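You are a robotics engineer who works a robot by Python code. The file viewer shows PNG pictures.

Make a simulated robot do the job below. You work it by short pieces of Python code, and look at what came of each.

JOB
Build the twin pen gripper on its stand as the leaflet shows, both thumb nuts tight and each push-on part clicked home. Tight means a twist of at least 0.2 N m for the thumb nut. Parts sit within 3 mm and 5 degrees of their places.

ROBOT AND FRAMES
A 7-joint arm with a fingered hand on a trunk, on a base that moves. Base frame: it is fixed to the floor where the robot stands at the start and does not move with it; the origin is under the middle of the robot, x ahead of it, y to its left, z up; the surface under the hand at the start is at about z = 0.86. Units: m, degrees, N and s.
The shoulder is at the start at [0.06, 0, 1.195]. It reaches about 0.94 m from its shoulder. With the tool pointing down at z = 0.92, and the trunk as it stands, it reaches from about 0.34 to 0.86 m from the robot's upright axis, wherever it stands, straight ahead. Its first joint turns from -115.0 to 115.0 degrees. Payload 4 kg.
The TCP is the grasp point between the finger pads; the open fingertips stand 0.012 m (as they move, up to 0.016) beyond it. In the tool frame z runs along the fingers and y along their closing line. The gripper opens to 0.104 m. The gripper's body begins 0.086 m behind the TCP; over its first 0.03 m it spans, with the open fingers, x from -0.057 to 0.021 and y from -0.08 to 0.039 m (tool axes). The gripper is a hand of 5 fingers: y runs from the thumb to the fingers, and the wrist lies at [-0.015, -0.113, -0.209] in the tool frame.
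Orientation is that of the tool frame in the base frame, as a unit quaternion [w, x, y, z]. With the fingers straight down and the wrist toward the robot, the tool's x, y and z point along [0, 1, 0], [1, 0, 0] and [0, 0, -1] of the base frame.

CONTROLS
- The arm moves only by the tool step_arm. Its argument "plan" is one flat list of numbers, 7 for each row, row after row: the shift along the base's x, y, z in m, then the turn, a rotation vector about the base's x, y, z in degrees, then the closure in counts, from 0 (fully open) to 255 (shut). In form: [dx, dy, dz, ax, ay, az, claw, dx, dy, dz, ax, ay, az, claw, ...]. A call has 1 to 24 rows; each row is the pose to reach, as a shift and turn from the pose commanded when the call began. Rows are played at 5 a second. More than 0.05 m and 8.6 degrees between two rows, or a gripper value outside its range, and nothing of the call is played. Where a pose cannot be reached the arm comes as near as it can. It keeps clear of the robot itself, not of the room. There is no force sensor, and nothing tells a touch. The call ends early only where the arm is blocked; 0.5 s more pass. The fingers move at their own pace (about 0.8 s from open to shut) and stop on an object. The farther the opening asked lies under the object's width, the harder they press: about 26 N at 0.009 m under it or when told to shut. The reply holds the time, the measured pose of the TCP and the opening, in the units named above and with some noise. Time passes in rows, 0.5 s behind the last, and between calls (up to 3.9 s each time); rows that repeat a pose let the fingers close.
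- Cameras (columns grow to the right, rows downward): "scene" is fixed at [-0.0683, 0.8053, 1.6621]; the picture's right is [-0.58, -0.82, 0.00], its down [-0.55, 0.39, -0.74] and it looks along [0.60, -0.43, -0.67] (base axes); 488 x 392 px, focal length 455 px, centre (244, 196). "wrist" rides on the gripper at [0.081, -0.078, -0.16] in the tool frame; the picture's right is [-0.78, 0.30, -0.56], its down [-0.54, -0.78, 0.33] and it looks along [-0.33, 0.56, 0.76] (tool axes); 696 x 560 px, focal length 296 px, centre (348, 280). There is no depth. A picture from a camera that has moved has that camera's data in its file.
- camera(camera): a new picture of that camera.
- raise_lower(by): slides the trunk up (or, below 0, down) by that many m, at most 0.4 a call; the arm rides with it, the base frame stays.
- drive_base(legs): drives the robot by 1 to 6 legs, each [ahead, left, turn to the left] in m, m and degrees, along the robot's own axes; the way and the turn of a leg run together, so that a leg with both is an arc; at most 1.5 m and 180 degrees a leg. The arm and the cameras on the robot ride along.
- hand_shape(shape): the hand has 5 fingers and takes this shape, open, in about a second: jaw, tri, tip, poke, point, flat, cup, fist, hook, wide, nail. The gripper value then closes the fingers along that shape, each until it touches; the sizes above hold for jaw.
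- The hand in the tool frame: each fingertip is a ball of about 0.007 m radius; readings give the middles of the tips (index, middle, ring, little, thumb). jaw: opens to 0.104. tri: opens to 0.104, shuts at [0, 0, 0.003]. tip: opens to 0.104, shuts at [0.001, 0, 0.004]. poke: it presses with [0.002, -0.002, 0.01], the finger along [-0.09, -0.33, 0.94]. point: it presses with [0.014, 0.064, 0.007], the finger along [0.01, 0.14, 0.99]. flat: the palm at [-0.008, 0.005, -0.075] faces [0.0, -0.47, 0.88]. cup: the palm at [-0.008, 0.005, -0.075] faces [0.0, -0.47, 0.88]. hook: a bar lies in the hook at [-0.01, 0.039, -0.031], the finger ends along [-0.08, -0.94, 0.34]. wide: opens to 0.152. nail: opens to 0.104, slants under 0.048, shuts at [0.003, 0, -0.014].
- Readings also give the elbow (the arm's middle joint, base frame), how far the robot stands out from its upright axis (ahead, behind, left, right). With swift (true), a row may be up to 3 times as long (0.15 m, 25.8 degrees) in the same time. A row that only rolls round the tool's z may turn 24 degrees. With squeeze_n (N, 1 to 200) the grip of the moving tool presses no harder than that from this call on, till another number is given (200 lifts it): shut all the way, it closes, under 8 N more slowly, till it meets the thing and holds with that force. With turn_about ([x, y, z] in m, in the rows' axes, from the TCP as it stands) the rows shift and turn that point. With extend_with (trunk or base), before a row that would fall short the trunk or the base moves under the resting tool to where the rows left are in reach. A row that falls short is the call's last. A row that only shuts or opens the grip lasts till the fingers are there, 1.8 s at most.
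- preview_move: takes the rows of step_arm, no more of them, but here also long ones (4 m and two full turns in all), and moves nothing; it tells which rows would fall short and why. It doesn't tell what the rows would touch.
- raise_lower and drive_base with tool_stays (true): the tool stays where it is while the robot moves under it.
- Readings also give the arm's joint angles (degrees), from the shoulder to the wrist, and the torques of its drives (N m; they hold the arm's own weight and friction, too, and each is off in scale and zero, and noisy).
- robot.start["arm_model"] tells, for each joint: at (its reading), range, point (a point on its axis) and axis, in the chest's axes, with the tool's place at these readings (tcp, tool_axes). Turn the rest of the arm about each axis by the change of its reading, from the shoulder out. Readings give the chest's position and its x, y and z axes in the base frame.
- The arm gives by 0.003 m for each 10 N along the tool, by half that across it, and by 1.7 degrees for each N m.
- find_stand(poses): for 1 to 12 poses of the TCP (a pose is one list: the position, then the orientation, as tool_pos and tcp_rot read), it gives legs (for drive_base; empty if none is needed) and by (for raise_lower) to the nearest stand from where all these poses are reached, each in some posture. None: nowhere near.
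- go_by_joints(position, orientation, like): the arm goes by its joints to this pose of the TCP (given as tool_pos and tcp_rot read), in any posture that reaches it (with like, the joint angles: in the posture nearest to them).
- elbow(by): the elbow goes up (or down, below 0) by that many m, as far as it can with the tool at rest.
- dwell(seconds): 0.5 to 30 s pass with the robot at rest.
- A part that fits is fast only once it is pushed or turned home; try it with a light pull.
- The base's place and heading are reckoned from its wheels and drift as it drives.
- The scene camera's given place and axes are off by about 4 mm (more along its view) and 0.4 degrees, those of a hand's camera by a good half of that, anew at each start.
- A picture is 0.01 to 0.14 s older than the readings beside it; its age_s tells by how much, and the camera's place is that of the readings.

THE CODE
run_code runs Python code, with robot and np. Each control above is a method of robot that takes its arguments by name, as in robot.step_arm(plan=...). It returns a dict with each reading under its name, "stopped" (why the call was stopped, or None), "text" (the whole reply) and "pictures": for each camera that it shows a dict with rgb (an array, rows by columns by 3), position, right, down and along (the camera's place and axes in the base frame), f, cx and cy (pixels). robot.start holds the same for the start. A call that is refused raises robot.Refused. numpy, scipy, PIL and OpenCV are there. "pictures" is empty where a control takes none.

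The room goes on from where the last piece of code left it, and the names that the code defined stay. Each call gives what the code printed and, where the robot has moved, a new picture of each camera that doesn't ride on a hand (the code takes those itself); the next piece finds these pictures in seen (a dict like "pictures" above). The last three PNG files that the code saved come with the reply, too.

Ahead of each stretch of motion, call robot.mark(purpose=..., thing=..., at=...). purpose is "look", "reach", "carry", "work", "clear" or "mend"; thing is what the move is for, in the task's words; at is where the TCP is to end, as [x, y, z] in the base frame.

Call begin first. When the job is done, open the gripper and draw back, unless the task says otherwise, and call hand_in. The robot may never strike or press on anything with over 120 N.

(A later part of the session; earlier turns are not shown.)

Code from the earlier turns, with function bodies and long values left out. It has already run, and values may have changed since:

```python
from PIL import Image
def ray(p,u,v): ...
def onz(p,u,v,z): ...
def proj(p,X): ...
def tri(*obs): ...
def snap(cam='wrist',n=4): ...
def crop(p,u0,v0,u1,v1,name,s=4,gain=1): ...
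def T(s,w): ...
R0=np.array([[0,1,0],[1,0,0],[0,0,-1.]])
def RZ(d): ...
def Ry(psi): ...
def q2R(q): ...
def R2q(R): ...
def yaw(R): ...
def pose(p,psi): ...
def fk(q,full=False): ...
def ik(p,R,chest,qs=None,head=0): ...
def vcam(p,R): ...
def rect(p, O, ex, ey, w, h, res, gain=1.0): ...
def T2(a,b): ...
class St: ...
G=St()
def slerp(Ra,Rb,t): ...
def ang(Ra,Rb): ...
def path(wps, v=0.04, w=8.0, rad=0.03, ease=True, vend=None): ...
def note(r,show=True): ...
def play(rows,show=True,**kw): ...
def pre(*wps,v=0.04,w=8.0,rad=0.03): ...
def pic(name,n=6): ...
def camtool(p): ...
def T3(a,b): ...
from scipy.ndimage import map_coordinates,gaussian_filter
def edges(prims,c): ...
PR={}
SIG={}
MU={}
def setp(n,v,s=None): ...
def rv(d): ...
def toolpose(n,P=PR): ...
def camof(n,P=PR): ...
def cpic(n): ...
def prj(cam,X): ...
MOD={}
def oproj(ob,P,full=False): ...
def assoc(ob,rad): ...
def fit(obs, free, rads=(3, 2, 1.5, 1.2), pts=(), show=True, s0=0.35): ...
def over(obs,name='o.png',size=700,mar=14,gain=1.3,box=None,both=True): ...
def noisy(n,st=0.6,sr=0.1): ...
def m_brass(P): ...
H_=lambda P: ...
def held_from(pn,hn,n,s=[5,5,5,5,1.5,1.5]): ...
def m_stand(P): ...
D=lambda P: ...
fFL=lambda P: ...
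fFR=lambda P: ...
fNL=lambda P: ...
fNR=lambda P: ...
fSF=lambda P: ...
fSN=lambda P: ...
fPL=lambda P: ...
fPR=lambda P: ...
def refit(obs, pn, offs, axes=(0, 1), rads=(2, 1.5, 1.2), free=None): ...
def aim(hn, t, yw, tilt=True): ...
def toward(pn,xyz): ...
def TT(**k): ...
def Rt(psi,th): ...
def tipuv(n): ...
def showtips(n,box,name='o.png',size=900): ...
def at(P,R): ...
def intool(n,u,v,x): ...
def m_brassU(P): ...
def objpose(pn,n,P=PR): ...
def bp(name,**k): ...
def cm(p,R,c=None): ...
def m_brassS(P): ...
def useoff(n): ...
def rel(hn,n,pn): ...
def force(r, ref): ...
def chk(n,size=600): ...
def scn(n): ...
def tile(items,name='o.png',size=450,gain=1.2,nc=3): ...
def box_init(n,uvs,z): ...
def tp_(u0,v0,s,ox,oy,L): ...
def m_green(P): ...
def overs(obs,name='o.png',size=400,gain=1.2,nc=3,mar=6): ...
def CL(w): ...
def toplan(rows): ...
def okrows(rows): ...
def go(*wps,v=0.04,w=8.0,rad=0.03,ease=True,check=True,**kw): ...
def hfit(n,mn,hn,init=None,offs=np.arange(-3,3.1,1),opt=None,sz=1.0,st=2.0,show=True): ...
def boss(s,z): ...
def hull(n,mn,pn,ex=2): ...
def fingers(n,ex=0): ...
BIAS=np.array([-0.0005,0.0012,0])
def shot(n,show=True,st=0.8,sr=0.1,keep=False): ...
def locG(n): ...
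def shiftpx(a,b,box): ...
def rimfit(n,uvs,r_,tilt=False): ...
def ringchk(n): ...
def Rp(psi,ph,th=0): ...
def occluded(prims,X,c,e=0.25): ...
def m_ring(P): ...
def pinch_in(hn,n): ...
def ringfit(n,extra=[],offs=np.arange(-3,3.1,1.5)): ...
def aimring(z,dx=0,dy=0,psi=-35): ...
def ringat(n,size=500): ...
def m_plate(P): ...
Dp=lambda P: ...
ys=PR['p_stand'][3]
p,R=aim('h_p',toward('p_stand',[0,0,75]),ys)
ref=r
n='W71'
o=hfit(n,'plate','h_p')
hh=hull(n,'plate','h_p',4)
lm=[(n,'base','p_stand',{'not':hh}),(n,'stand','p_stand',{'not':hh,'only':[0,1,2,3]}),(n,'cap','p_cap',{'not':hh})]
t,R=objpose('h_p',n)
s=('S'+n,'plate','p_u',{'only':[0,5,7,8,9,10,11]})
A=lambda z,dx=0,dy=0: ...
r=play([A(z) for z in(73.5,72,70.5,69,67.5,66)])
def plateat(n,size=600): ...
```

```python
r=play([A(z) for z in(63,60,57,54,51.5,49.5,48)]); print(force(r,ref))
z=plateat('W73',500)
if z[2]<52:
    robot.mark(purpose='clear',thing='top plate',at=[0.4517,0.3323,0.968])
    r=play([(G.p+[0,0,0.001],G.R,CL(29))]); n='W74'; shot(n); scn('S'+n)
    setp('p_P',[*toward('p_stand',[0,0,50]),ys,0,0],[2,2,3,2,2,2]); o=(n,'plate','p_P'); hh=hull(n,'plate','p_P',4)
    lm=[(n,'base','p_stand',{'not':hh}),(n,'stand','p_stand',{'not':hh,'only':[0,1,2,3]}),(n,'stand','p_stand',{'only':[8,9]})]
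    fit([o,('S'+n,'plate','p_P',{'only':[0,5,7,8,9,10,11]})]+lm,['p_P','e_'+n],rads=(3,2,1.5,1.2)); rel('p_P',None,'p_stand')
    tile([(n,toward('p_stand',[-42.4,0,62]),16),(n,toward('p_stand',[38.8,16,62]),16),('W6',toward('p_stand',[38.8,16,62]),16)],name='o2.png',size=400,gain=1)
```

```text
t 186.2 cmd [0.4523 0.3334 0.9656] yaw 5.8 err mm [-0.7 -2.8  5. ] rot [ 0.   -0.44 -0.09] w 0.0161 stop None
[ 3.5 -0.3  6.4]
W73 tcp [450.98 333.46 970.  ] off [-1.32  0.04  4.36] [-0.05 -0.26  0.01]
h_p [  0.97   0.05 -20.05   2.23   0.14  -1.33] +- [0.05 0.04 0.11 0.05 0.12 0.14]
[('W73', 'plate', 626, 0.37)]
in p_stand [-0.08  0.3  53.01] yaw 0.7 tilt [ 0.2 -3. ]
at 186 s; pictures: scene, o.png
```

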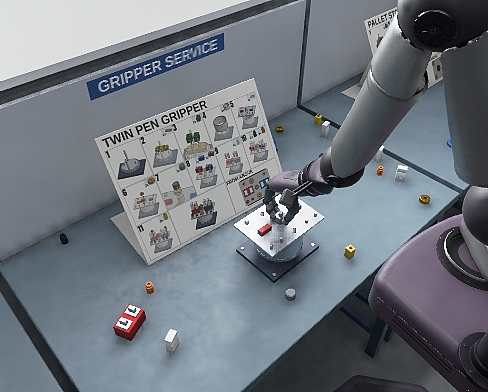

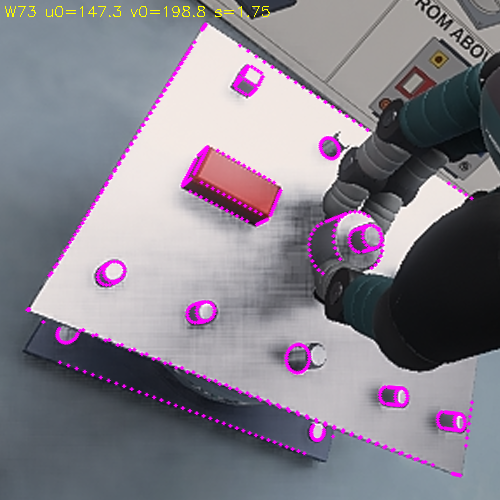

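```python
robot.mark(purpose='clear',thing='top plate',at=[0.4517,0.3323,0.968])
r=play([(G.p+[0.0008,0,0.0015],G.R,255),(G.p+[0.0008,0,0.0015],G.R,CL(29))])
def plateS(n):
    shot(n); scn('S'+n)
    setp('p_P',[*toward('p_stand',[0,0,50.5]),ys,0,0],[2,2,3,2,3,3]); o=(n,'plate','p_P'); hh=hull(n,'plate','p_P',4)
    lm=[(n,'base','p_stand',{'not':hh}),(n,'stand','p_stand',{'not':hh,'only':[0,1,2,3]}),(n,'stand','p_stand',{'only':[8,9]})]
    fit([o,('S'+n,'plate','p_P',{'only':[0,5,7,8,9,10,11]})]+lm,['p_P','e_'+n],rads=(4,3,2,1.5,1.2)); rel('p_P',None,'p_stand'); over([o]+lm,size=560,gain=1.0,both=False)
n='W74'; plateS(n)
tile([(n,toward('p_stand',[-42.4,0,62]),16),(n,toward('p_stand',[38.8,16,62]),16),('W6',toward('p_stand',[38.8,16,62]),16)],name='o2.png',size=400,gain=1)
```

```text
t 187.8 cmd [0.4531 0.3334 0.9671] yaw 5.8 err mm [-1.7 -0.8  1.5] rot [-0.18 -0.12 -0.02] w 0.0317 stop None
W74 tcp [450.54 332.1  968.46] off [-2.55 -1.32  1.33] [-0.2   0.14 -0.03]
p_P [452.83 332.21 950.2    7.99   0.74  -2.84] +- [0.13 0.15 0.27 0.08 0.11 0.14]
e_W74 [ 0.61  0.54 -0.2   0.03 -0.04  0.  ] +- [0.14 0.16 0.27 0.07 0.07 0.07]
[('W74', 'plate', 650, 0.34), ('SW74', 'plate', 537, 0.22), ('W74', 'base', 31, 0.17), ('W74', 'stand', 50, 0.11), ('W74', 'stand', 52, 0.21)]
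in p_stand [-0.01  0.02 52.91] yaw 0.7 tilt [ 0.4 -2.9]
at 188 s; pictures: scene, o.png, o2.png
```

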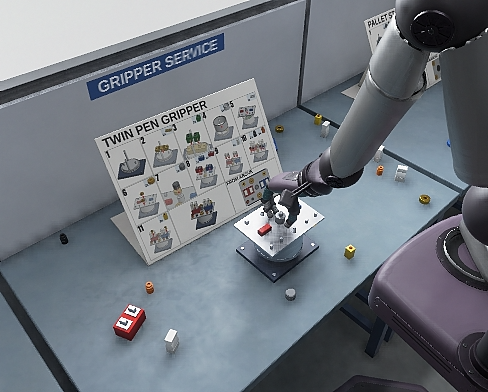

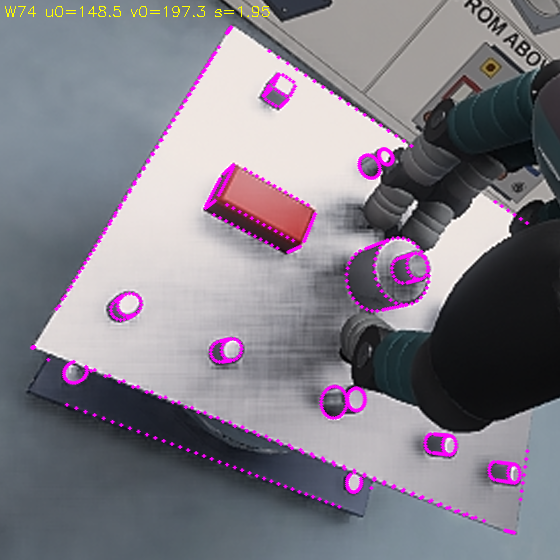

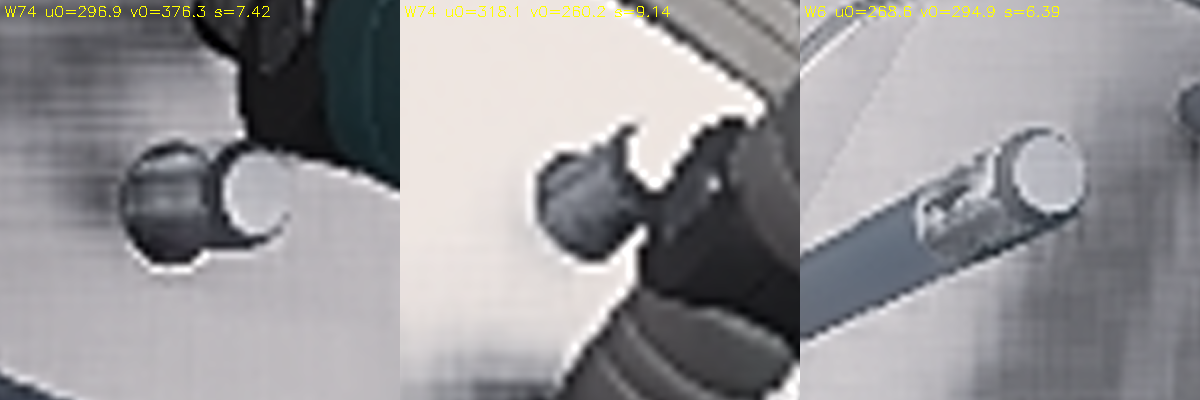

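```python
robot.mark(purpose='mend',thing='top plate',at=[0.4517,0.3323,0.968])
useoff('W74'); Pg=toward('p_P',[-1.0,0,20.0])/1000
r=play([cm(Pg,ys-0.5)[:2]+(CL(29),),cm(Pg,ys-0.5)[:2]+(255,)],squeeze_n=15); ref=r
P1=Pg+RZ(ys)@[0.0008,0,0]
r=play([cm(Pg+[0,0,0.0008],ys-1.0)[:2]+(255,),cm(Pg+[0,0,0.0008],ys-1.6)[:2]+(255,),cm(P1+[0,0,-0.001],ys-1.6)[:2]+(255,),cm(P1+[0,0,-0.003],ys-1.5)[:2]+(255,),cm(P1+[0,0,-0.005],ys-1.4)[:2]+(255,)]); print(force(r,ref))
plateS('W75')
```

```text
off [-1.94 -0.79  1.13] [-0.17  0.1  -0.02]
t 189.5 cmd [0.4528 0.3326 0.969 ] yaw 6.8 err mm [-2.4 -2.5 -0.3] rot [-0.16 -0.06 -0.3 ] w 0.0175 stop None
t 191.1 cmd [0.4536 0.3327 0.964 ] yaw 5.9 err mm [-0.4 -2.   3.3] rot [-0.16 -0.06 -0.29] w 0.0168 stop None
[-2.4  0.2  6.8]
W75 tcp [451.65 330.74 965.91] off [-1.93 -1.96  1.92] [-0.21  0.13 -0.05]
p_P [453.54 331.61 947.88   7.28  -0.09  -0.64] +- [0.14 0.16 0.27 0.08 0.11 0.14]
e_W75 [ 0.72  0.82  1.2   0.02  0.01 -0.05] +- [0.14 0.16 0.27 0.07 0.07 0.07]
[('W75', 'plate', 643, 0.4), ('SW75', 'plate', 537, 0.25), ('W75', 'base', 36, 0.18), ('W75', 'stand', 38, 0.15), ('W75', 'stand', 51, 0.21)]
in p_stand [ 0.62 -0.67 50.59] yaw 0.0 tilt [-0.2 -0.6]
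at 191 s; pictures: scene, o.png
```

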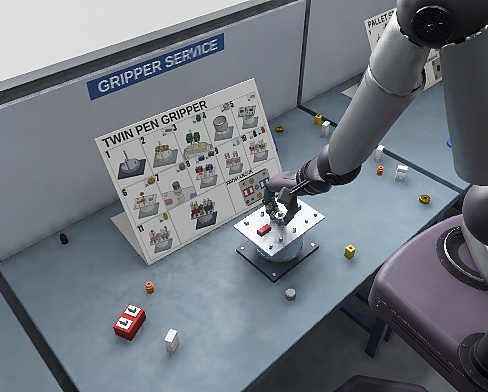

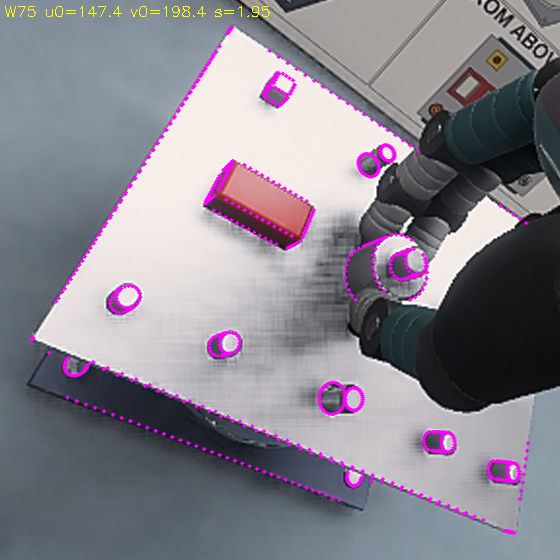

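```python
robot.mark(purpose='clear',thing='top plate',at=[0.4517,0.3323,0.968])
r=play([(G.p+[-0.0004,0,0.002],G.R,255),(G.p+[-0.0004,0,0.002],G.R,CL(29))])
plateS('W76')
setp('d_nut',[12.5,11,4],[2,3,1]); MOD['nut']=lambda P:[('cyl',0,0,0,P['d_nut'][1],P['d_nut'][0]),('circ',0,0,P['d_nut'][1],P['d_nut'][2],dict(n=.6))]
X=onz(cpic('W0'),655/2,1012/2,0.871)*1000; setp('p_n1',[X[0],X[1],0],[6,6,1e-3]); X2=PR['p_knut']; setp('p_n2',[X2[0],X2[1],0],[6,6,1e-3]); print(X,X2)
on=[(n,'nut','p_n1') for n in('W0','W47','W6','W27')]+[(n,'nut','p_n2') for n in('W0','W35')]
fit(on,['p_n1','p_n2','d_nut'],rads=(4,3,2,1.5,1.2)); overs(on,name='o2.png',size=330)
```

```text
t 192.6 cmd [0.4532 0.3327 0.966 ] yaw 5.9 err mm [-0.5 -1.9  1.2] rot [-0.33  0.09 -0.21] w 0.0306 stop None
W76 tcp [451.12 330.83 965.84] off [-2.06 -1.87 -0.14] [-0.26  0.21  0.03]
p_P [453.6  331.57 947.81   7.28  -0.09  -0.59] +- [0.14 0.16 0.28 0.08 0.11 0.14]
e_W76 [ 0.79  0.82  1.08  0.02 -0.02 -0.04] +- [0.14 0.16 0.27 0.07 0.07 0.07]
[('W76', 'plate', 660, 0.36), ('SW76', 'plate', 536, 0.26), ('W76', 'base', 37, 0.24), ('W76', 'stand', 40, 0.16), ('W76', 'stand', 55, 0.28)]
in p_stand [ 0.68 -0.71 50.52] yaw 0.0 tilt [-0.2 -0.6]
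[360.7355 -80.333  871.    ] [830.1574  27.2824 871.8772   0.    ]
p_n1 [360.52 -80.72   0.  ] +- [0.13 0.3  0.  ]
p_n2 [830.42  25.6    0.  ] +- [0.31 0.14 0.  ]
d_nut [13.15 14.02  3.65] +- [0.09 0.23 0.21]
[('W0', 'nut', 82, 0.41), ('W47', 'nut', 59, 0.22), ('W6', 'nut', 75, 0.35), ('W27', 'nut', 74, 0.3), ('W0', 'nut', 87, 0.15), ('W35', 'nut', 83, 0.16)]
at 193 s; pictures: scene, o.png, o2.png
```

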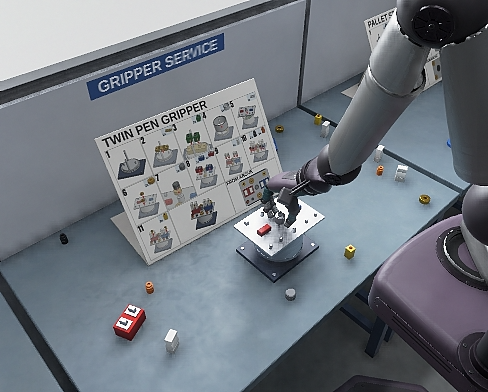

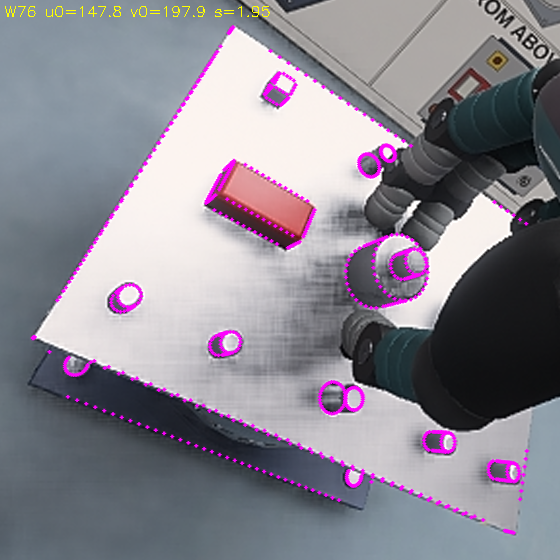

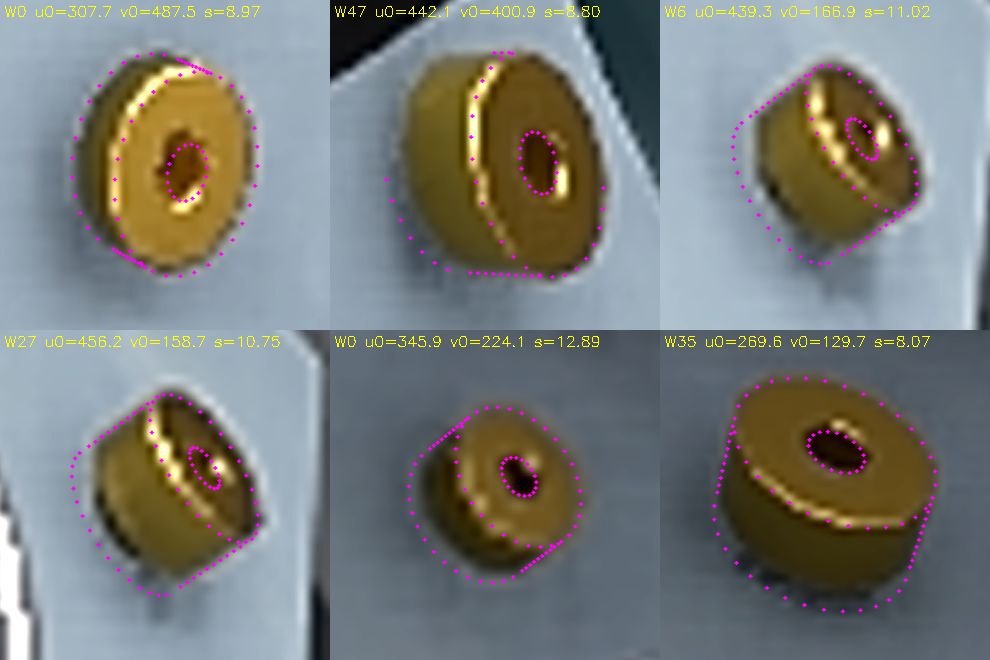

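```python
setp('d_nut',[13,14,3.9,3.5,9],[1,1,.5,1.5,2])
MOD['nut']=lambda P:[('cyl',0,0,P['d_nut'][3],P['d_nut'][1],P['d_nut'][0]),('circ',0,0,P['d_nut'][1],P['d_nut'][2],dict(n=.6))]
fit(on,['p_n1','p_n2','d_nut'],rads=(2,1.5,1.2))
G.off=np.array([-1.3,-1.5,0.7])/1000; G.offR=rv([0,0.15,-0.2])
def over_part(pn,zp,psi,dy=0,dx=0,th=0):
    R=Rt(psi,th); return at(toward(pn,[0,0,zp])/1000-RZ(psi)@[dy/1000,dx/1000,0],R),R
Pn,Rn=over_part('p_n1',9.5,0,1.1)
robot.mark(purpose='reach',thing='thumb nut',at=list(map(float,Pn)))
r=go(([G.p[0],G.p[1],1.01],),([0.385,0.0,0.97],0,CL(44)),cm(Pn+[0,0,0.05],Rn),cm(Pn+[0,0,0.028],Rn),v=0.045); print(r['joint angles'],r['fingertips'])
def tfit(n,mn,pn,offs=np.arange(-3,3.1,1),opt=None):
    setp('p_t',PR[pn],[5,5,5 if SIG[pn][2]>0.01 else 1e-3]); o=(n,mn,'p_t',opt or {}); refit([o],'p_t',offs); G.off=G.tp-G.p; return o
shot('W77'); o=tfit('W77','nut','p_n1'); over([o],size=450)
```

```text
p_n1 [360.98 -79.12   0.  ] +- [0.13 0.3  0.  ]
p_n2 [829.38  25.67   0.  ] +- [0.36 0.13 0.  ]
d_nut [13.23 14.89  3.76  4.5   9.  ] +- [0.08 0.25 0.19 0.35 2.  ]
[('W0', 'nut', 86, 0.2), ('W47', 'nut', 66, 0.26), ('W6', 'nut', 84, 0.26), ('W27', 'nut', 81, 0.29), ('W0', 'nut', 87, 0.11), ('W35', 'nut', 87, 0.15)]
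t 196.5 cmd [ 0.3612 -0.0776  0.9   ] yaw 0.2 err mm [-1.6 -2.2  1.9] rot [-0.08  0.07 -0.36] w 0.0439 stop None
[31.5, 51.0, -35.9, 122.0, -74.8, -56.8, 31.1] [[0.0092, 0.0287, 0.0036], [-0.0079, 0.0289, 0.0042], [-0.0254, -0.007, -0.0553], [-0.0364, -0.0078, -0.0619], [0.0, -0.0299, 0.0027]]
W77 tcp [358.94 -79.94 901.85] off [-2.24 -2.32  1.86] [-0.15  0.41 -0.29]
p_t [361.65 -79.65   0.  ] +- [0.12 0.11 0.  ]
[('W77', 'nut', 82, 0.29)]
at 197 s; pictures: scene, o.png
```

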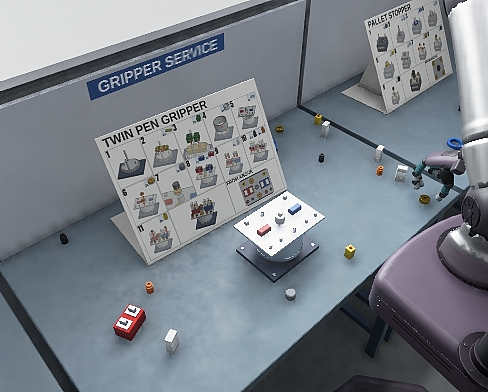

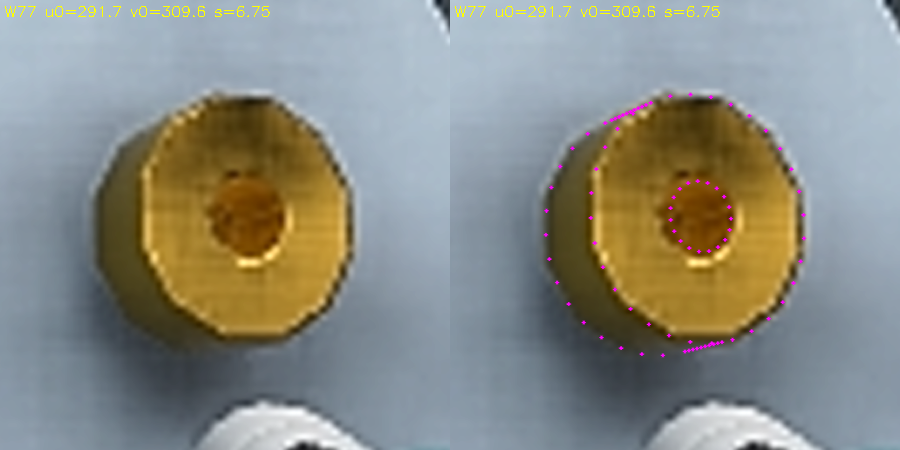

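```python
setp('d_nut',[12.9,14.3,4.4,4.3,9],[.3,.5,.3,.5,2]); fit(on+[('W77','nut','p_n1')],['p_n1','p_n2','d_nut','e_W77'],rads=(1.5,1.2),show=False); print(PR['d_nut'],PR['p_n1'],PR['e_W77'])
useoff('W77'); Pn,Rn=over_part('p_n1',10,0,1.1)
r=go(cm(Pn,Rn),v=0.02); r=play([(G.p,G.R,255)],squeeze_n=15); print(r['fingertips'])
shot('W78'); z0=PR['tab'][0]-(G.tp[2]+G.mp[2])*500; print(z0)
o=hfit('W78','nut','h_n',[1.1,0,z0,0,0,0],sz=0.5); SIG['h_n'][3]=1e-3; over([o],size=450)
```

```text
[13.2133 14.721   4.2292  4.3505  9.    ] [360.9794 -79.2121   0.    ] [-0.5194  0.2068 -0.4377  0.0026  0.0027  0.0002]
off [-2.76 -2.11  1.43] [-0.15  0.42 -0.29]
t 197.7 cmd [ 0.3626 -0.0771  0.8718] yaw 0.3 err mm [-2.4 -1.   1.1] rot [ 0.01  0.26 -0.29] w 0.0439 stop None
t 199.3 cmd [ 0.3626 -0.0771  0.8718] yaw 0.3 err mm [-2.6 -1.   1. ] rot [ 0.02  0.26 -0.45] w 0.0196 stop None
[[0.0091, 0.0139, 0.0041], [-0.0085, 0.0151, 0.0038], [-0.0252, -0.0069, -0.0586], [-0.0354, -0.0066, -0.065], [-0.0003, -0.0182, 0.0033]]
W78 tcp [360.37 -78.05 873.35] off [-2.26 -0.95  1.59] [ 0.14  0.3  -0.25]
-13.386191379860634
h_n [ -0.94  -0.63 -13.33  -0.17   0.31   0.57] +- [0.4  0.35 0.46 7.99 0.95 1.2 ]
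[('W78', 'nut', 62, 0.17)]
at 199 s; pictures: scene, o.png
```

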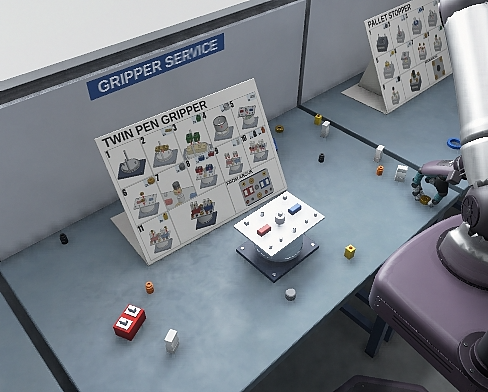

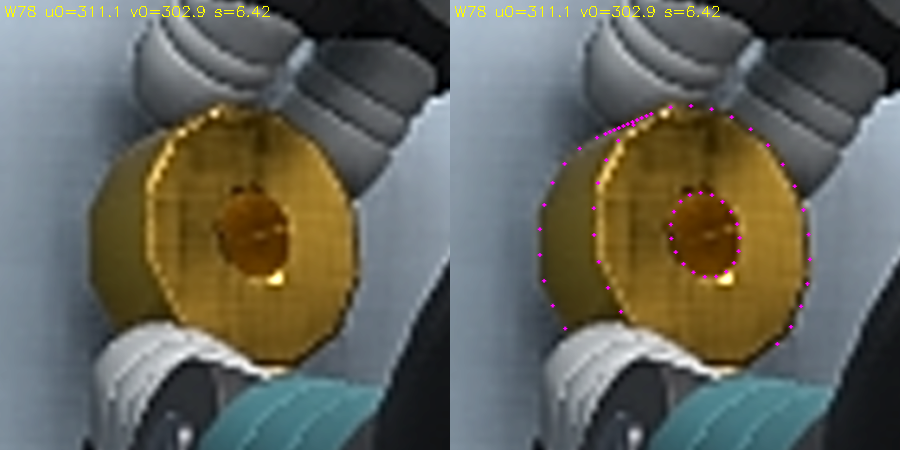

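```python
STUD={'far':(PR['d_stand'][5],PR['d_stand'][7]),'near':(-PR['d_stand'][6],PR['d_stand'][8])}
def stud(k,z,dx=0,dy=0): return toward('p_stand',[STUD[k][0]+dx,STUD[k][1]+dy,z])
def aimr(hn,t,psi,tilt=True):
    # round part: hand yaw psi is free
    v=PR[hn];A=RZ(psi)@(rv([v[4],v[5],0]).T if tilt else np.eye(3)); return (np.array(t)-A@v[:3])/1000,A@R0
G.off=np.array([-1.0,-1.0,0.7])/1000; G.offR=rv([0,0.1,-0.2])
p,R=aimr('h_n',stud('far',74),110,False)
robot.mark(purpose='carry',thing='thumb nut',at=[float(p[0]),float(p[1]),0.981])
r=go(([G.p[0],G.p[1],0.93],),([0.46,0.22,1.015],80),cm(p+[0,-0.004,0.022],R),cm(p,R),v=0.04); print(r['joint angles'],r['fingertips']); print([l for l in r['text'].split('\n') if 'allow' in l]); ref=r
def locP(n,mn,hn,others=[],offs=np.arange(-2,2.1,1),free=True,extra=[],opt=None):
    MU[hn]=PR[hn].copy(); o=hfit(n,mn,hn,offs=offs,opt=opt); hh=hull(n,mn,hn,4)
    for m_,p_ in others: hh+=hull(n,m_,p_,3)
    pl=(n,'plate','p_P',{'not':hh}); fit([pl]+extra,['e_'+n],rads=(3,2,1.5,1.2),show=False); return [o,pl]
MU['p_P']=PR['p_P'].copy()
n='W79'; shot(n,keep=True); o=locP(n,'nut','h_n'); print(PR['e_'+n]); z=rel('h_n',n,'p_stand'); print('err',z[:2]-STUD['far']); over(o+[(n,'stand','p_stand',{'only':[8,9]})],size=650,gain=1.0)
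```

```text
t 204.0 cmd [0.4894 0.3545 0.9839] yaw 110.2 err mm [-2.4 -2.7  1.5] rot [-0.07 -0.15 -0.28] w 0.0178 stop None
[-19.0, 40.1, -16.3, 101.8, -126.7, -63.9, 40.0] [[0.0076, 0.0134, 0.0039], [-0.0084, 0.0151, 0.0034], [-0.0249, -0.0045, -0.0661], [-0.0373, -0.0053, -0.0703], [-0.0003, -0.0182, 0.0033]]
["joints allow a turn about the tool's z of: [310.0, -250.0]"]
W79 tcp [487.62 351.59 984.95] off [-1.77 -2.95  1.03] [-0.1  -0.16 -0.24]
h_n [ -1.48  -0.69 -13.26  -0.17   1.17   1.4 ] +- [0.38 0.34 0.46 0.   1.07 1.22]
[('W79', 'nut', 62, 0.15)]
[ 0.5792  1.6979  0.5112  0.0396 -0.086   0.0434]
in p_stand [38.83 15.14 74.93] yaw 102.6 tilt [-1.7  0.5]
err [ 0.0344 -0.7717]
at 204 s; pictures: scene, o.png
```

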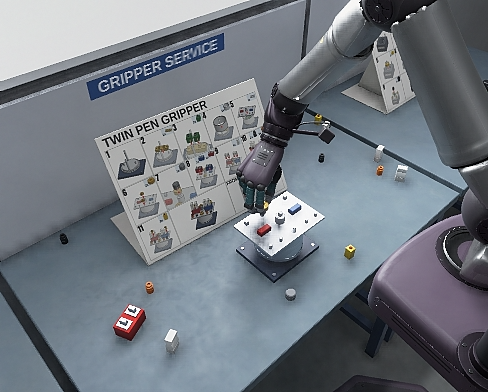

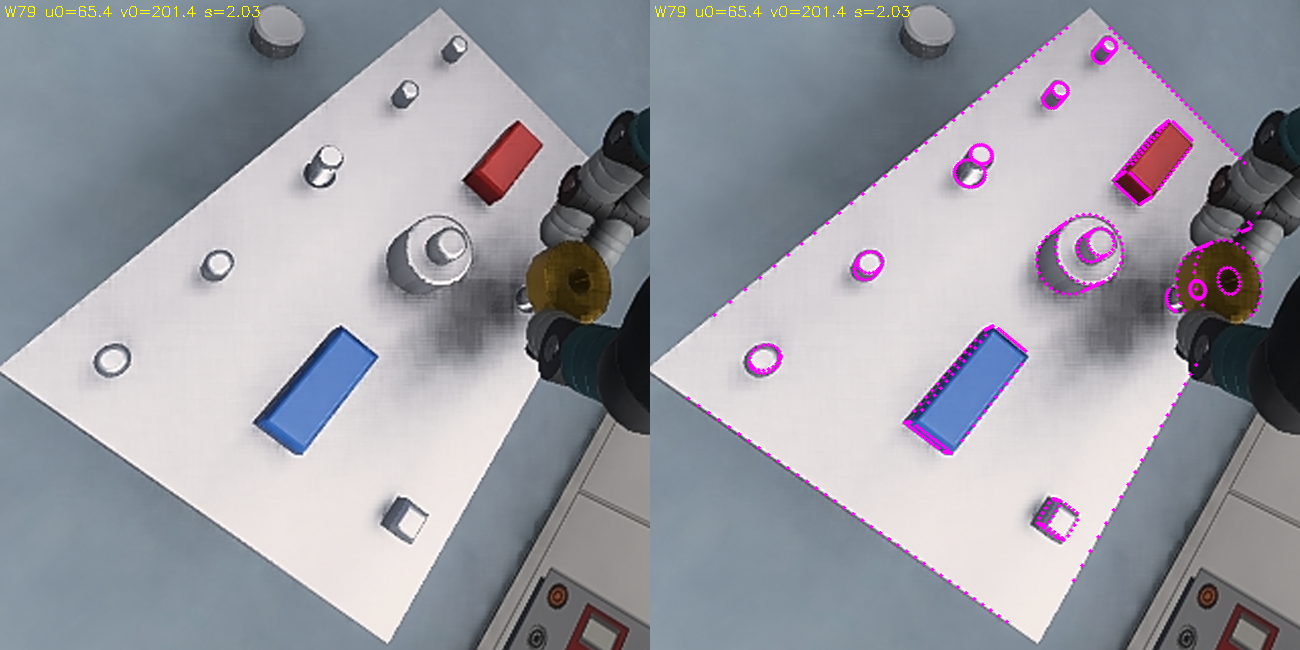

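```python
useoff(n)
N=lambda z,psi,k='far':cm(*aimr('h_n',stud(k,z),psi,False))[:2]+(255,)
r=play([N(z,110) for z in(73,71.5,70,68.5,67)]); print(force(r,ref))
n='W80'; shot(n,keep=True); o=locP(n,'nut','h_n'); z=rel('h_n',n,'p_stand'); print('err',z[:2]-STUD['far']); over(o[:1],size=400,gain=1.5)
for a,b in[(110,-130),(110,200)]:
    print(okrows([N(67,a+(b-a)*(i+1)/20) for i in range(20)]))
```

```text
off [-1.19 -1.26  1.54] [-0.06 -0.24 -0.19]
t 205.5 cmd [0.4893 0.3553 0.976 ] yaw 110.2 err mm [-1.7 -1.7  0.9] rot [ 0.37 -0.05 -0.27] w 0.0177 stop None
[-0.5 -0.7  0.9]
W80 tcp [488.13 352.36 976.98] off [-1.21 -2.93  0.98] [ 0.    0.01 -0.31]
h_n [ -1.41  -0.44 -13.27  -0.17   1.99   1.29] +- [0.39 0.36 0.47 0.   1.11 1.27]
[('W80', 'nut', 63, 0.14)]
in p_stand [38.54 15.77 66.33] yaw 102.6 tilt [-1.6  1.8]
err [-0.2544 -0.1439]
True
True
at 205 s; pictures: scene, o.png
```

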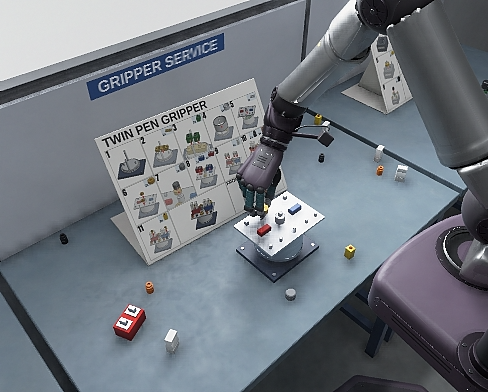

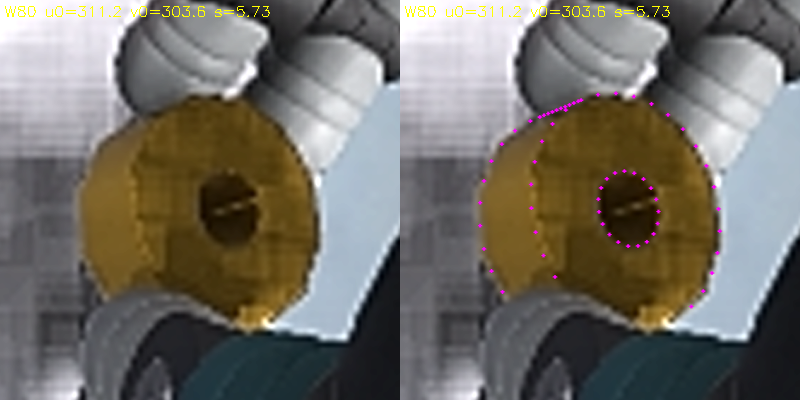

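```python
r=play([N(z,110) for z in(65.5,64,62.5)]); print(force(r,ref))
n='W81'; shot(n,keep=True); o=locP(n,'nut','h_n'); z=rel('h_n',n,'p_stand'); print('err',z[:2]-STUD['far'])
```

```text
t 206.4 cmd [0.4896 0.3553 0.9715] yaw 110.2 err mm [-1.7 -2.7 -0. ] rot [ 0.35  0.06 -0.27] w 0.0174 stop None
[-1.1 -1.1 -0.3]
W81 tcp [489.61 353.32 972.51] off [ 0.01 -1.99  0.99] [ 0.07 -0.   -0.33]
h_n [ -1.31  -0.22 -13.25  -0.17   0.57   0.78] +- [0.41 0.38 0.47 0.   1.18 1.33]
[('W81', 'nut', 63, 0.17)]
in p_stand [39.19 15.9  61.44] yaw 102.6 tilt [-0.7  0.6]
err [ 0.3945 -0.013 ]
at 206 s; pictures: scene
```

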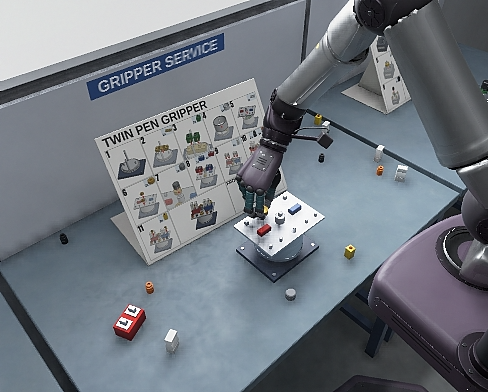

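```python
r=play([N(z,110) for z in(61,60,59)]); print(force(r,ref))
n='W82'; shot(n,keep=True); SIG['h_n'][2]=1; o=locP(n,'nut','h_n'); z=rel('h_n',n,'p_stand'); print('err',z[:2]-STUD['far']); over(o[:1],size=400,gain=1.5)
```

```text
t 207.2 cmd [0.4898 0.3553 0.968 ] yaw 110.2 err mm [-1.9 -2.1  3.3] rot [ 0.35  0.06 -0.27] w 0.0177 stop None
[-2.3 -1.6  5.8]
W82 tcp [488.49 353.35 971.11] off [-1.35 -1.94  3.11] [ 0.19 -0.09 -0.24]
h_n [ -1.04  -0.38 -12.8   -0.17   0.04   0.46] +- [0.57 0.54 0.82 0.   1.21 1.36]
[('W82', 'nut', 63, 0.18)]
in p_stand [39.04 16.29 61.35] yaw 102.6 tilt [-0.2 -0.1]
err [0.2486 0.3692]
at 207 s; pictures: scene, o.png
```

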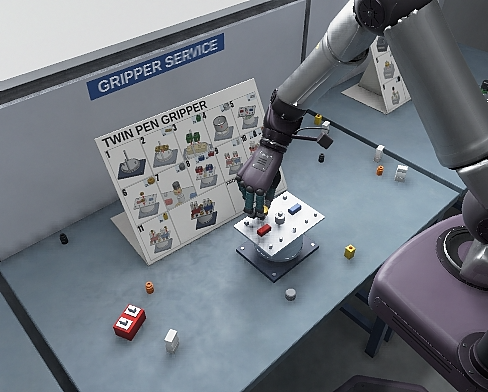

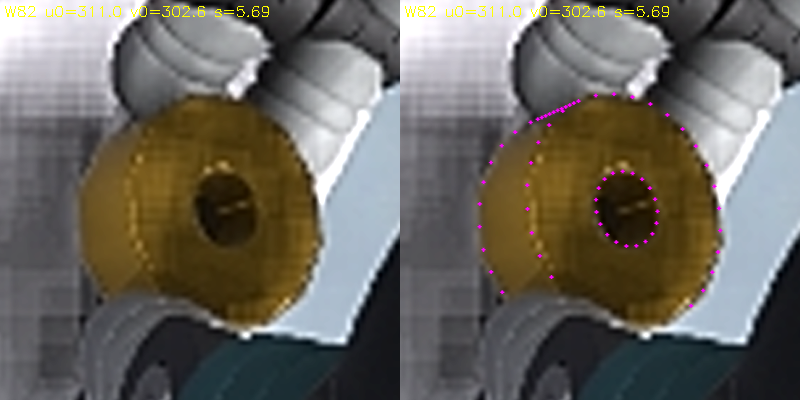

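```python
robot.mark(purpose='work',thing='thumb nut',at=[0.4885,0.3535,0.967])
def sweep(k,a,b,z0,z1,claw=255,step=12):
    n_=int(np.ceil(abs(b-a)/step+0.9)); wt=np.ones(n_); wt[0]=0.55; wt[-1]=0.5; s=np.cumsum(wt)/wt.sum()
    return [N(z0+(z1-z0)*t,a+(b-a)*t,k)[:2]+(claw,) for t in s]
G.off=np.array([-1.4,-1.2,1.2])/1000; G.offR=rv([0,0,-0.25])
r=play(sweep('far',110,-130,60.2,59.2)); print(r['joint angles'],r['fingertips'],r['joint torques'])
n='W83'; shot(n,keep=True); o=locP(n,'nut','h_n',offs=np.arange(-3,3.1,1)); z=rel('h_n',n,'p_stand'); print('err',z[:2]-STUD['far']); over(o,size=500,gain=1.2,box=(330,340,90))
```

```text
t 211.9 cmd [0.4903 0.353  0.9681] yaw -129.8 err mm [ 0.5 -3.9  3.6] rot [-0.28  0.22  0.6 ] w 0.0168 stop None
[-66.2, 69.4, -63.5, 85.6, 33.6, 87.9, 126.6] [[0.0091, 0.0124, 0.0029], [-0.0073, 0.0163, 0.0051], [-0.0249, -0.0045, -0.0661], [-0.0373, -0.0053, -0.0703], [-0.0041, -0.0191, 0.0013]] [-0.91, -16.33, -2.69, -0.92, 0.69, 1.85, 0.1]
W83 tcp [490.21 350.22 972.21] off [-0.12 -2.82  4.12] [-0.21  0.09  0.68]
h_n [ -1.1   -1.92 -12.53  -0.17  -1.22   0.63] +- [0.54 0.51 0.78 0.   1.02 1.22]
[('W83', 'nut', 65, 0.22)]
in p_stand [40.39 14.97 61.86] yaw -136.5 tilt [1.1 0.4]
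err [ 1.5959 -0.9457]
at 212 s; pictures: scene, o.png
```

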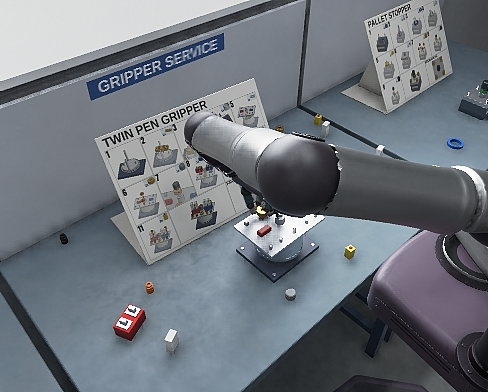

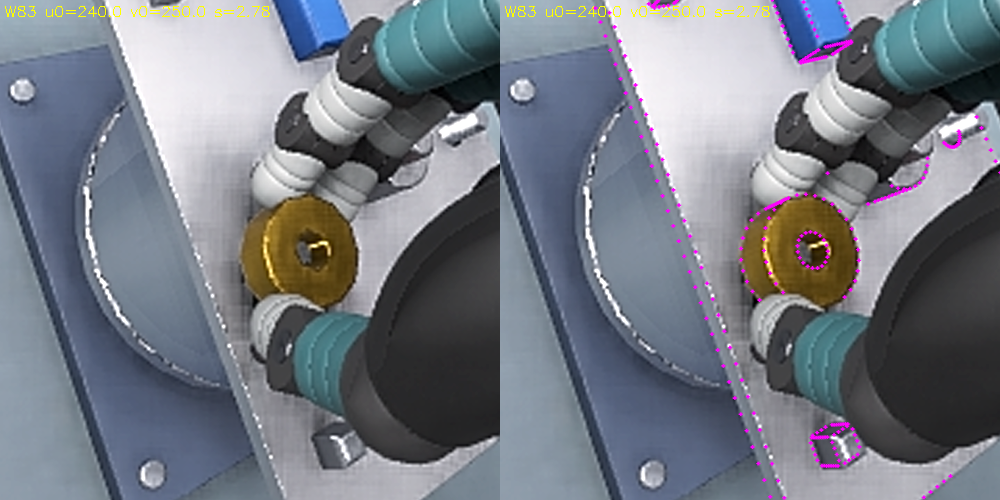

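```python
n='W83'; PR['e_'+n][:]=0; hh=hull(n,'plate','p_P',4)
lm=[(n,'base','p_stand',{'not':hh}),(n,'stand','p_stand',{'not':hh,'only':[0,1,2,3]})]; fit(lm,['e_'+n],rads=(4,3,2,1.5,1.2))
setp('p_u',PR['p_P'],[2,2,1,1.5,1,1]); pl=(n,'plate','p_u',{'not':hull(n,'nut','h_n',4)}); refit([pl],'p_u',np.arange(-2,2.1,0.5),rads=(3,2,1.5,1.2)); rel('p_u',None,'p_stand')
z=rel('h_n',n,'p_stand'); print('err',z[:2]-STUD['far']); over(lm+[pl,o[0]],size=700,gain=1.1,box=(320,320,130))
scn('S12'); crop(G.pics['S12'],230,185,320,275,'s1.png',7)
```

```text
e_W83 [-0.19  0.99 -0.53  0.02  0.   -0.05] +- [0.23 0.23 0.4  0.09 0.1  0.08]
[('W83', 'base', 59, 0.11), ('W83', 'stand', 64, 0.18)]
p_u [451.57 332.63 948.08   6.98   0.42   0.18] +- [0.12 0.06 0.15 0.11 0.16 0.18]
[('W83', 'plate', 393, 0.27)]
in p_stand [-1.21  0.6  50.79] yaw -0.3 tilt [0.4 0.1]
in p_stand [38.72 16.28 61.85] yaw -136.6 tilt [1.2 0.5]
err [-0.0687  0.3652]
at 212 s; pictures: o.png, s1.png
```

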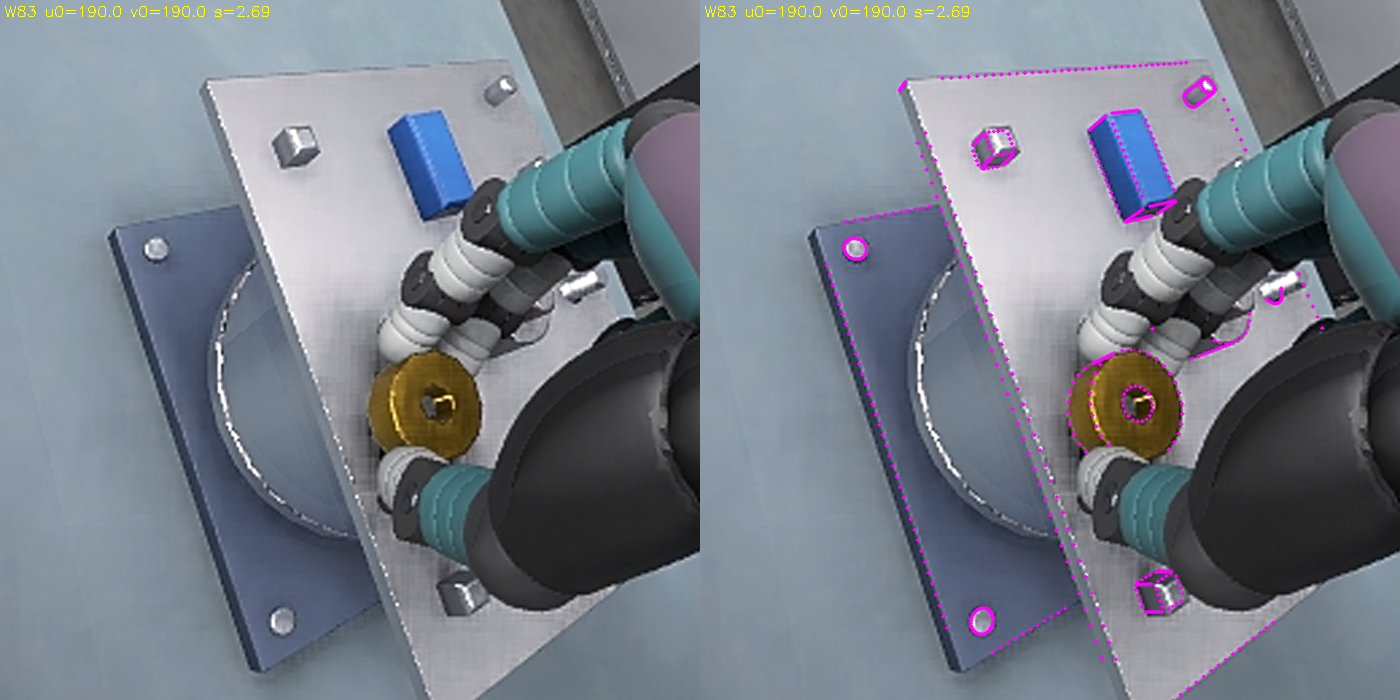

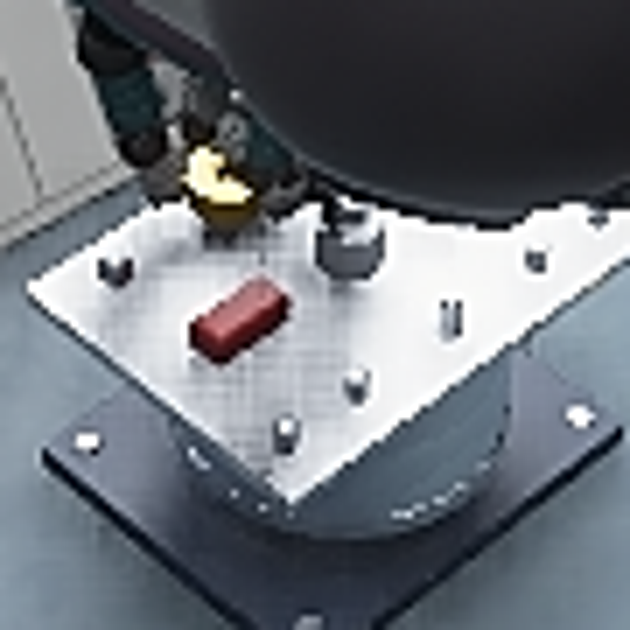

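```python
def nutview(n,pn='h_n',z=14.5,res=0.07,half=17):
    t,R=objpose(pn,n); cam=cpic(n); A=RZ(0)
    return rect(cam,(t+[half,half,z])/1000,[0,-1,0],[-1,0,0],2*half/1000,2*half/1000,res/1000,1.3)
def nutang(n,t):
    cam=camof(n); g=gaussian_filter(G.pics[n]['rgb'].astype(np.float32),(0.5,0.5,0)); th=np.radians(np.arange(0,360,2.)); rr=np.arange(11.6,14.4,0.1)
    X=t+np.stack([rr[None]*np.cos(th)[:,None],rr[None]*np.sin(th)[:,None],0*th[:,None]+0*rr[None]+14.0],-1); Q=prj(cam,X)-0.5
    I=np.stack([map_coordinates(g[...,k],[Q[...,1],Q[...,0]],order=1) for k in range(3)],-1); gr=np.linalg.norm(I[:,4:]-I[:,:-4],axis=2); w=np.maximum(gr-0.6*gr.max(1,keepdims=True),0); re=(w*rr[2:-2]).sum(1)/w.sum(1)
    hp=re-gaussian_filter(re,6,mode='wrap'); hp=np.clip(hp,-0.4,0.4); c=(hp*np.exp(12j*th)).mean()*2
    return round(float(np.degrees(np.angle(c))/12%30),1),round(float(abs(c)),2)
ims=[]
for n in('W80','W81','W82','W83'):
    MU['h_n']=PR['h_n'].copy(); fit([(n,'nut','h_n')],['h_n'],rads=(3,2,1.5,1.2),show=False); t,R=objpose('h_n',n); print(n,'hand yaw %.1f'%yaw(toolpose(n)[1]),'corner angle mod 30, amp',nutang(n,t)); ims.append(nutview(n,res=0.09))
Image.fromarray(np.hstack(ims)).save('o.png')
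print([(l['r']['time_s'],l['r']['joint torques'][4:]) for l in G.log[-6:]])
```

```text
W80 hand yaw 110.0 corner angle mod 30, amp (2.1, 0.07)
W81 hand yaw 110.0 corner angle mod 30, amp (2.3, 0.11)
W82 hand yaw 110.0 corner angle mod 30, amp (1.3, 0.1)
W83 hand yaw -129.1 corner angle mod 30, amp (23.0, 0.1)
[(199.3, [0.29, -0.86, -0.07]), (204.0, [0.4, -0.79, -0.09]), (205.5, [0.49, -0.66, -0.1]), (206.4, [0.76, -0.49, -0.15]), (207.2, [0.55, 0.18, -0.22]), (211.9, [0.69, 1.85, 0.1])]
at 212 s; pictures: o.png
```

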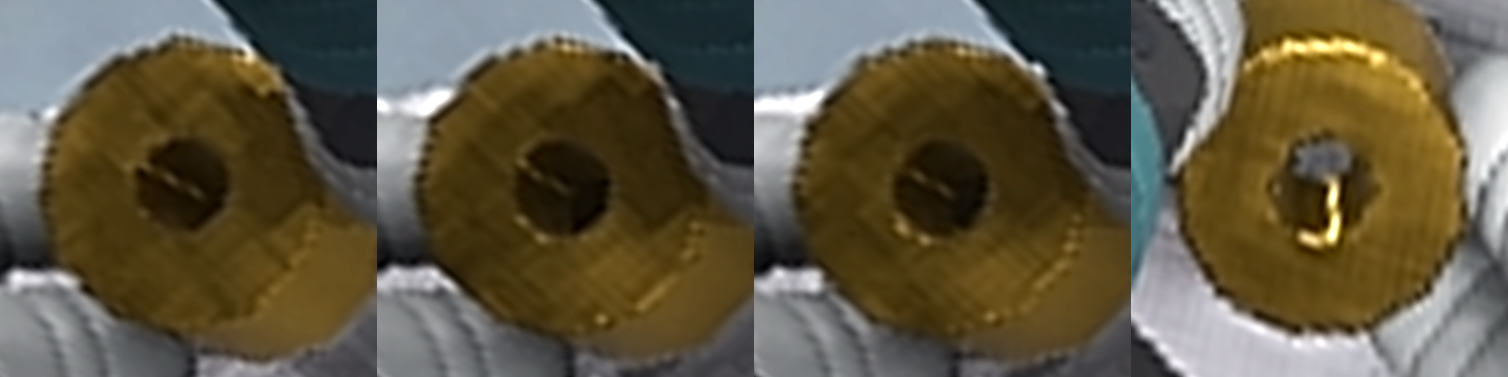

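```python
G.off=np.array([-1.2,-1.2,1.2])/1000; G.offR=rv([0,0,-0.25]); PR['h_n'][:]=[-1.1,-0.4,-13.3,0,0,0]
def back(k,a,b,z0,z1,up=9,op=CL(33),step=22):
    n_=int(np.ceil(abs(b-a)/step+0.9)); wt=np.ones(n_); wt[0]=0.55; wt[-1]=0.5; s=np.cumsum(wt)/wt.sum()
    return [N(z0+(z1-z0)*t+up*min(1,t*n_/2.0,(1-t)*n_/1.5),a+(b-a)*t,k)[:2]+(op,) for t in s]
r=play([N(61.5,-118)[:2]+(255,),N(61.5,-106)[:2]+(255,)]); print(r['fingertips'],r['joint torques'][4:])
r=play([(G.p,G.R,CL(33))]+back('far',-106,110,61.5,61.5)); print(r['joint angles'])
def nutS(n,k='far',size=450,show=True):
    # nut resting on its stud, seen with the fingers off it
    shot(n,keep=True); setp('p_N',[*stud(k,60),0,0,0],[0.3,0.3,5,1e-3,0.5,0.5]); hh=hull(n,'nut','p_N',8)
    MU['p_P']=PR['p_P'].copy(); SIG['p_P'][:]=[1,1,0.2,0.7,0.3,0.3]
    pl=(n,'plate','p_P',{'not':hh}); hp=hull(n,'plate','p_P',4)
    lm=[(n,'base','p_stand',{'not':hp}),(n,'stand','p_stand',{'not':hp,'only':[0,1,2,3]}),(n,'stand','p_stand',{'only':[9 if k=='far' else 8]}),(n,'cap','p_cap',{'not':hp})]
    fit([pl]+lm,['e_'+n,'p_P'],rads=(4,3,2,1.5,1.2),show=False); o=(n,'nut','p_N'); refit([o],'p_N',np.arange(-4,4.1,0.5),axes=(2,))
    rel('p_P',None,'p_stand'); z=rel('p_N',None,'p_P'); print('gap to plate %.2f'%(z[2]-PR['d_plate'][2]),'corner',nutang(n,PR['p_N'][:3]),'e',PR['e_'+n][:3].round(1))
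    if show: over([o,pl],size=size,box=(*prj(camof(n),PR['p_N'][:3]+[0,0,8]),45),gain=1.3)
    return z[2]-PR['d_plate'][2]
nutS('W84')
```

```text
Traceback (most recent call last):
  File "code108", line 6, in <module>
    r=play([N(61.5,-118)[:2]+(255,),N(61.5,-106)[:2]+(255,)]); print(r['fingertips'],r['joint torques'][4:])
  File "code8", line 43, in play
    r=robot.step_arm(plan=toplan(ch_),**kw)
Refused: row 1 steps farther than a row can; nothing moved
at 212 s; pictures: scene
```

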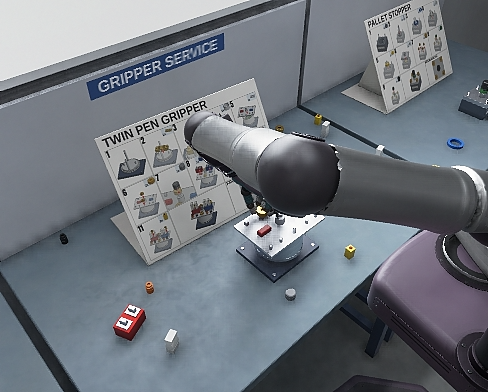

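```python
def back(k,a,b,z0,z1,up=9,op=CL(33),step=22):
    s=np.sign(b-a); rows=[N(z0+up*0.7,a+s*3,k),N(z0+up,a+s*11,k)]; a2=a+s*11; b2=b-s*10; n_=int(np.ceil(abs(b2-a2)/step))
    rows+=[N(z0+up,a2+(b2-a2)*(i+1)/n_,k) for i in range(n_)]+[N(z1+up*0.6,b-s*2,k),N(z1,b,k)]
    return [r_[:2]+(op,) for r_ in rows]
def nutS(n,k='far',size=450,show=True):
    # nut resting on its stud
    shot(n,keep=True); setp('p_N',[*stud(k,60),0,0,0],[0.3,0.3,5,1e-3,0.5,0.5]); hh=hull(n,'nut','p_N',8)
    MU['p_P']=PR['p_P'].copy(); SIG['p_P'][:]=[1,1,0.2,0.7,0.3,0.3]
    pl=(n,'plate','p_P',{'not':hh}); hp=hull(n,'plate','p_P',4)
    lm=[(n,'base','p_stand',{'not':hp}),(n,'stand','p_stand',{'not':hp,'only':[0,1,2,3]}),(n,'stand','p_stand',{'only':[9 if k=='far' else 8]}),(n,'cap','p_cap',{'not':hp})]
    if 'p_NF' in PR and k=='near': lm[2]=(n,'nut','p_NF')
    fit([pl]+lm,['e_'+n,'p_P'],rads=(4,3,2,1.5,1.2),show=False); o=(n,'nut','p_N'); refit([o],'p_N',np.arange(-4,4.1,0.5),axes=(2,))
    rel('p_P',None,'p_stand'); z=rel('p_N',None,'p_P'); print('gap to plate %.2f'%(z[2]-PR['d_plate'][2]),'corner',nutang(n,PR['p_N'][:3]),'e',PR['e_'+n][:3].round(1))
    if show: over([o,pl],size=size,box=(*prj(camof(n),PR['p_N'][:3]+[0,0,8]),45),gain=1.3)
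    return z[2]-PR['d_plate'][2]
r=play([N(61.5,a)[:2]+(255,) for a in(-122,-114,-106)]); print(r['fingertips'],r['joint torques'][4:])
r=play([(G.p,G.R,CL(33))]+back('far',-106,110,61.5,61.5)); print(r['joint angles'])
nutS('W84')
```

```text
t 213.1 cmd [0.4906 0.3529 0.9709] yaw -105.7 err mm [-0.7 -2.8  1.5] rot [-0.05  0.47 -0.35] w 0.0163 stop None
[[0.0096, 0.0137, 0.0043], [-0.0087, 0.0145, 0.0039], [-0.0249, -0.0045, -0.0661], [-0.0373, -0.0053, -0.0703], [0.0026, -0.0184, 0.0023]] [-1.26, 0.14, -0.06]
t 217.2 cmd [0.4898 0.355  0.9709] yaw 110.2 err mm [-0.2 -3.   1. ] rot [-0.09 -0.13 -0.21] w 0.0319 stop None
[-19.4, 42.3, -16.7, 101.2, -125.5, -63.5, 38.4]
W84 tcp [488.7  353.81 971.71] off [-1.05 -1.17  0.82] [-0.12 -0.02  0.02]
p_N [489.27 352.97 958.43   0.    -0.17   0.03] +- [0.17 0.25 0.41 0.   0.44 0.45]
[('W84', 'nut', 85, 0.21)]
in p_stand [-0.87  0.52 50.55] yaw 0.2 tilt [-0.  -0.1]
in p_P [39.71 15.33 10.51] yaw -7.5 tilt [-0.2  0.2]
gap to plate 4.58 corner (19.1, 0.11) e [ 0.5 -0.  -0.4]
at 217 s; pictures: scene, o.png
```

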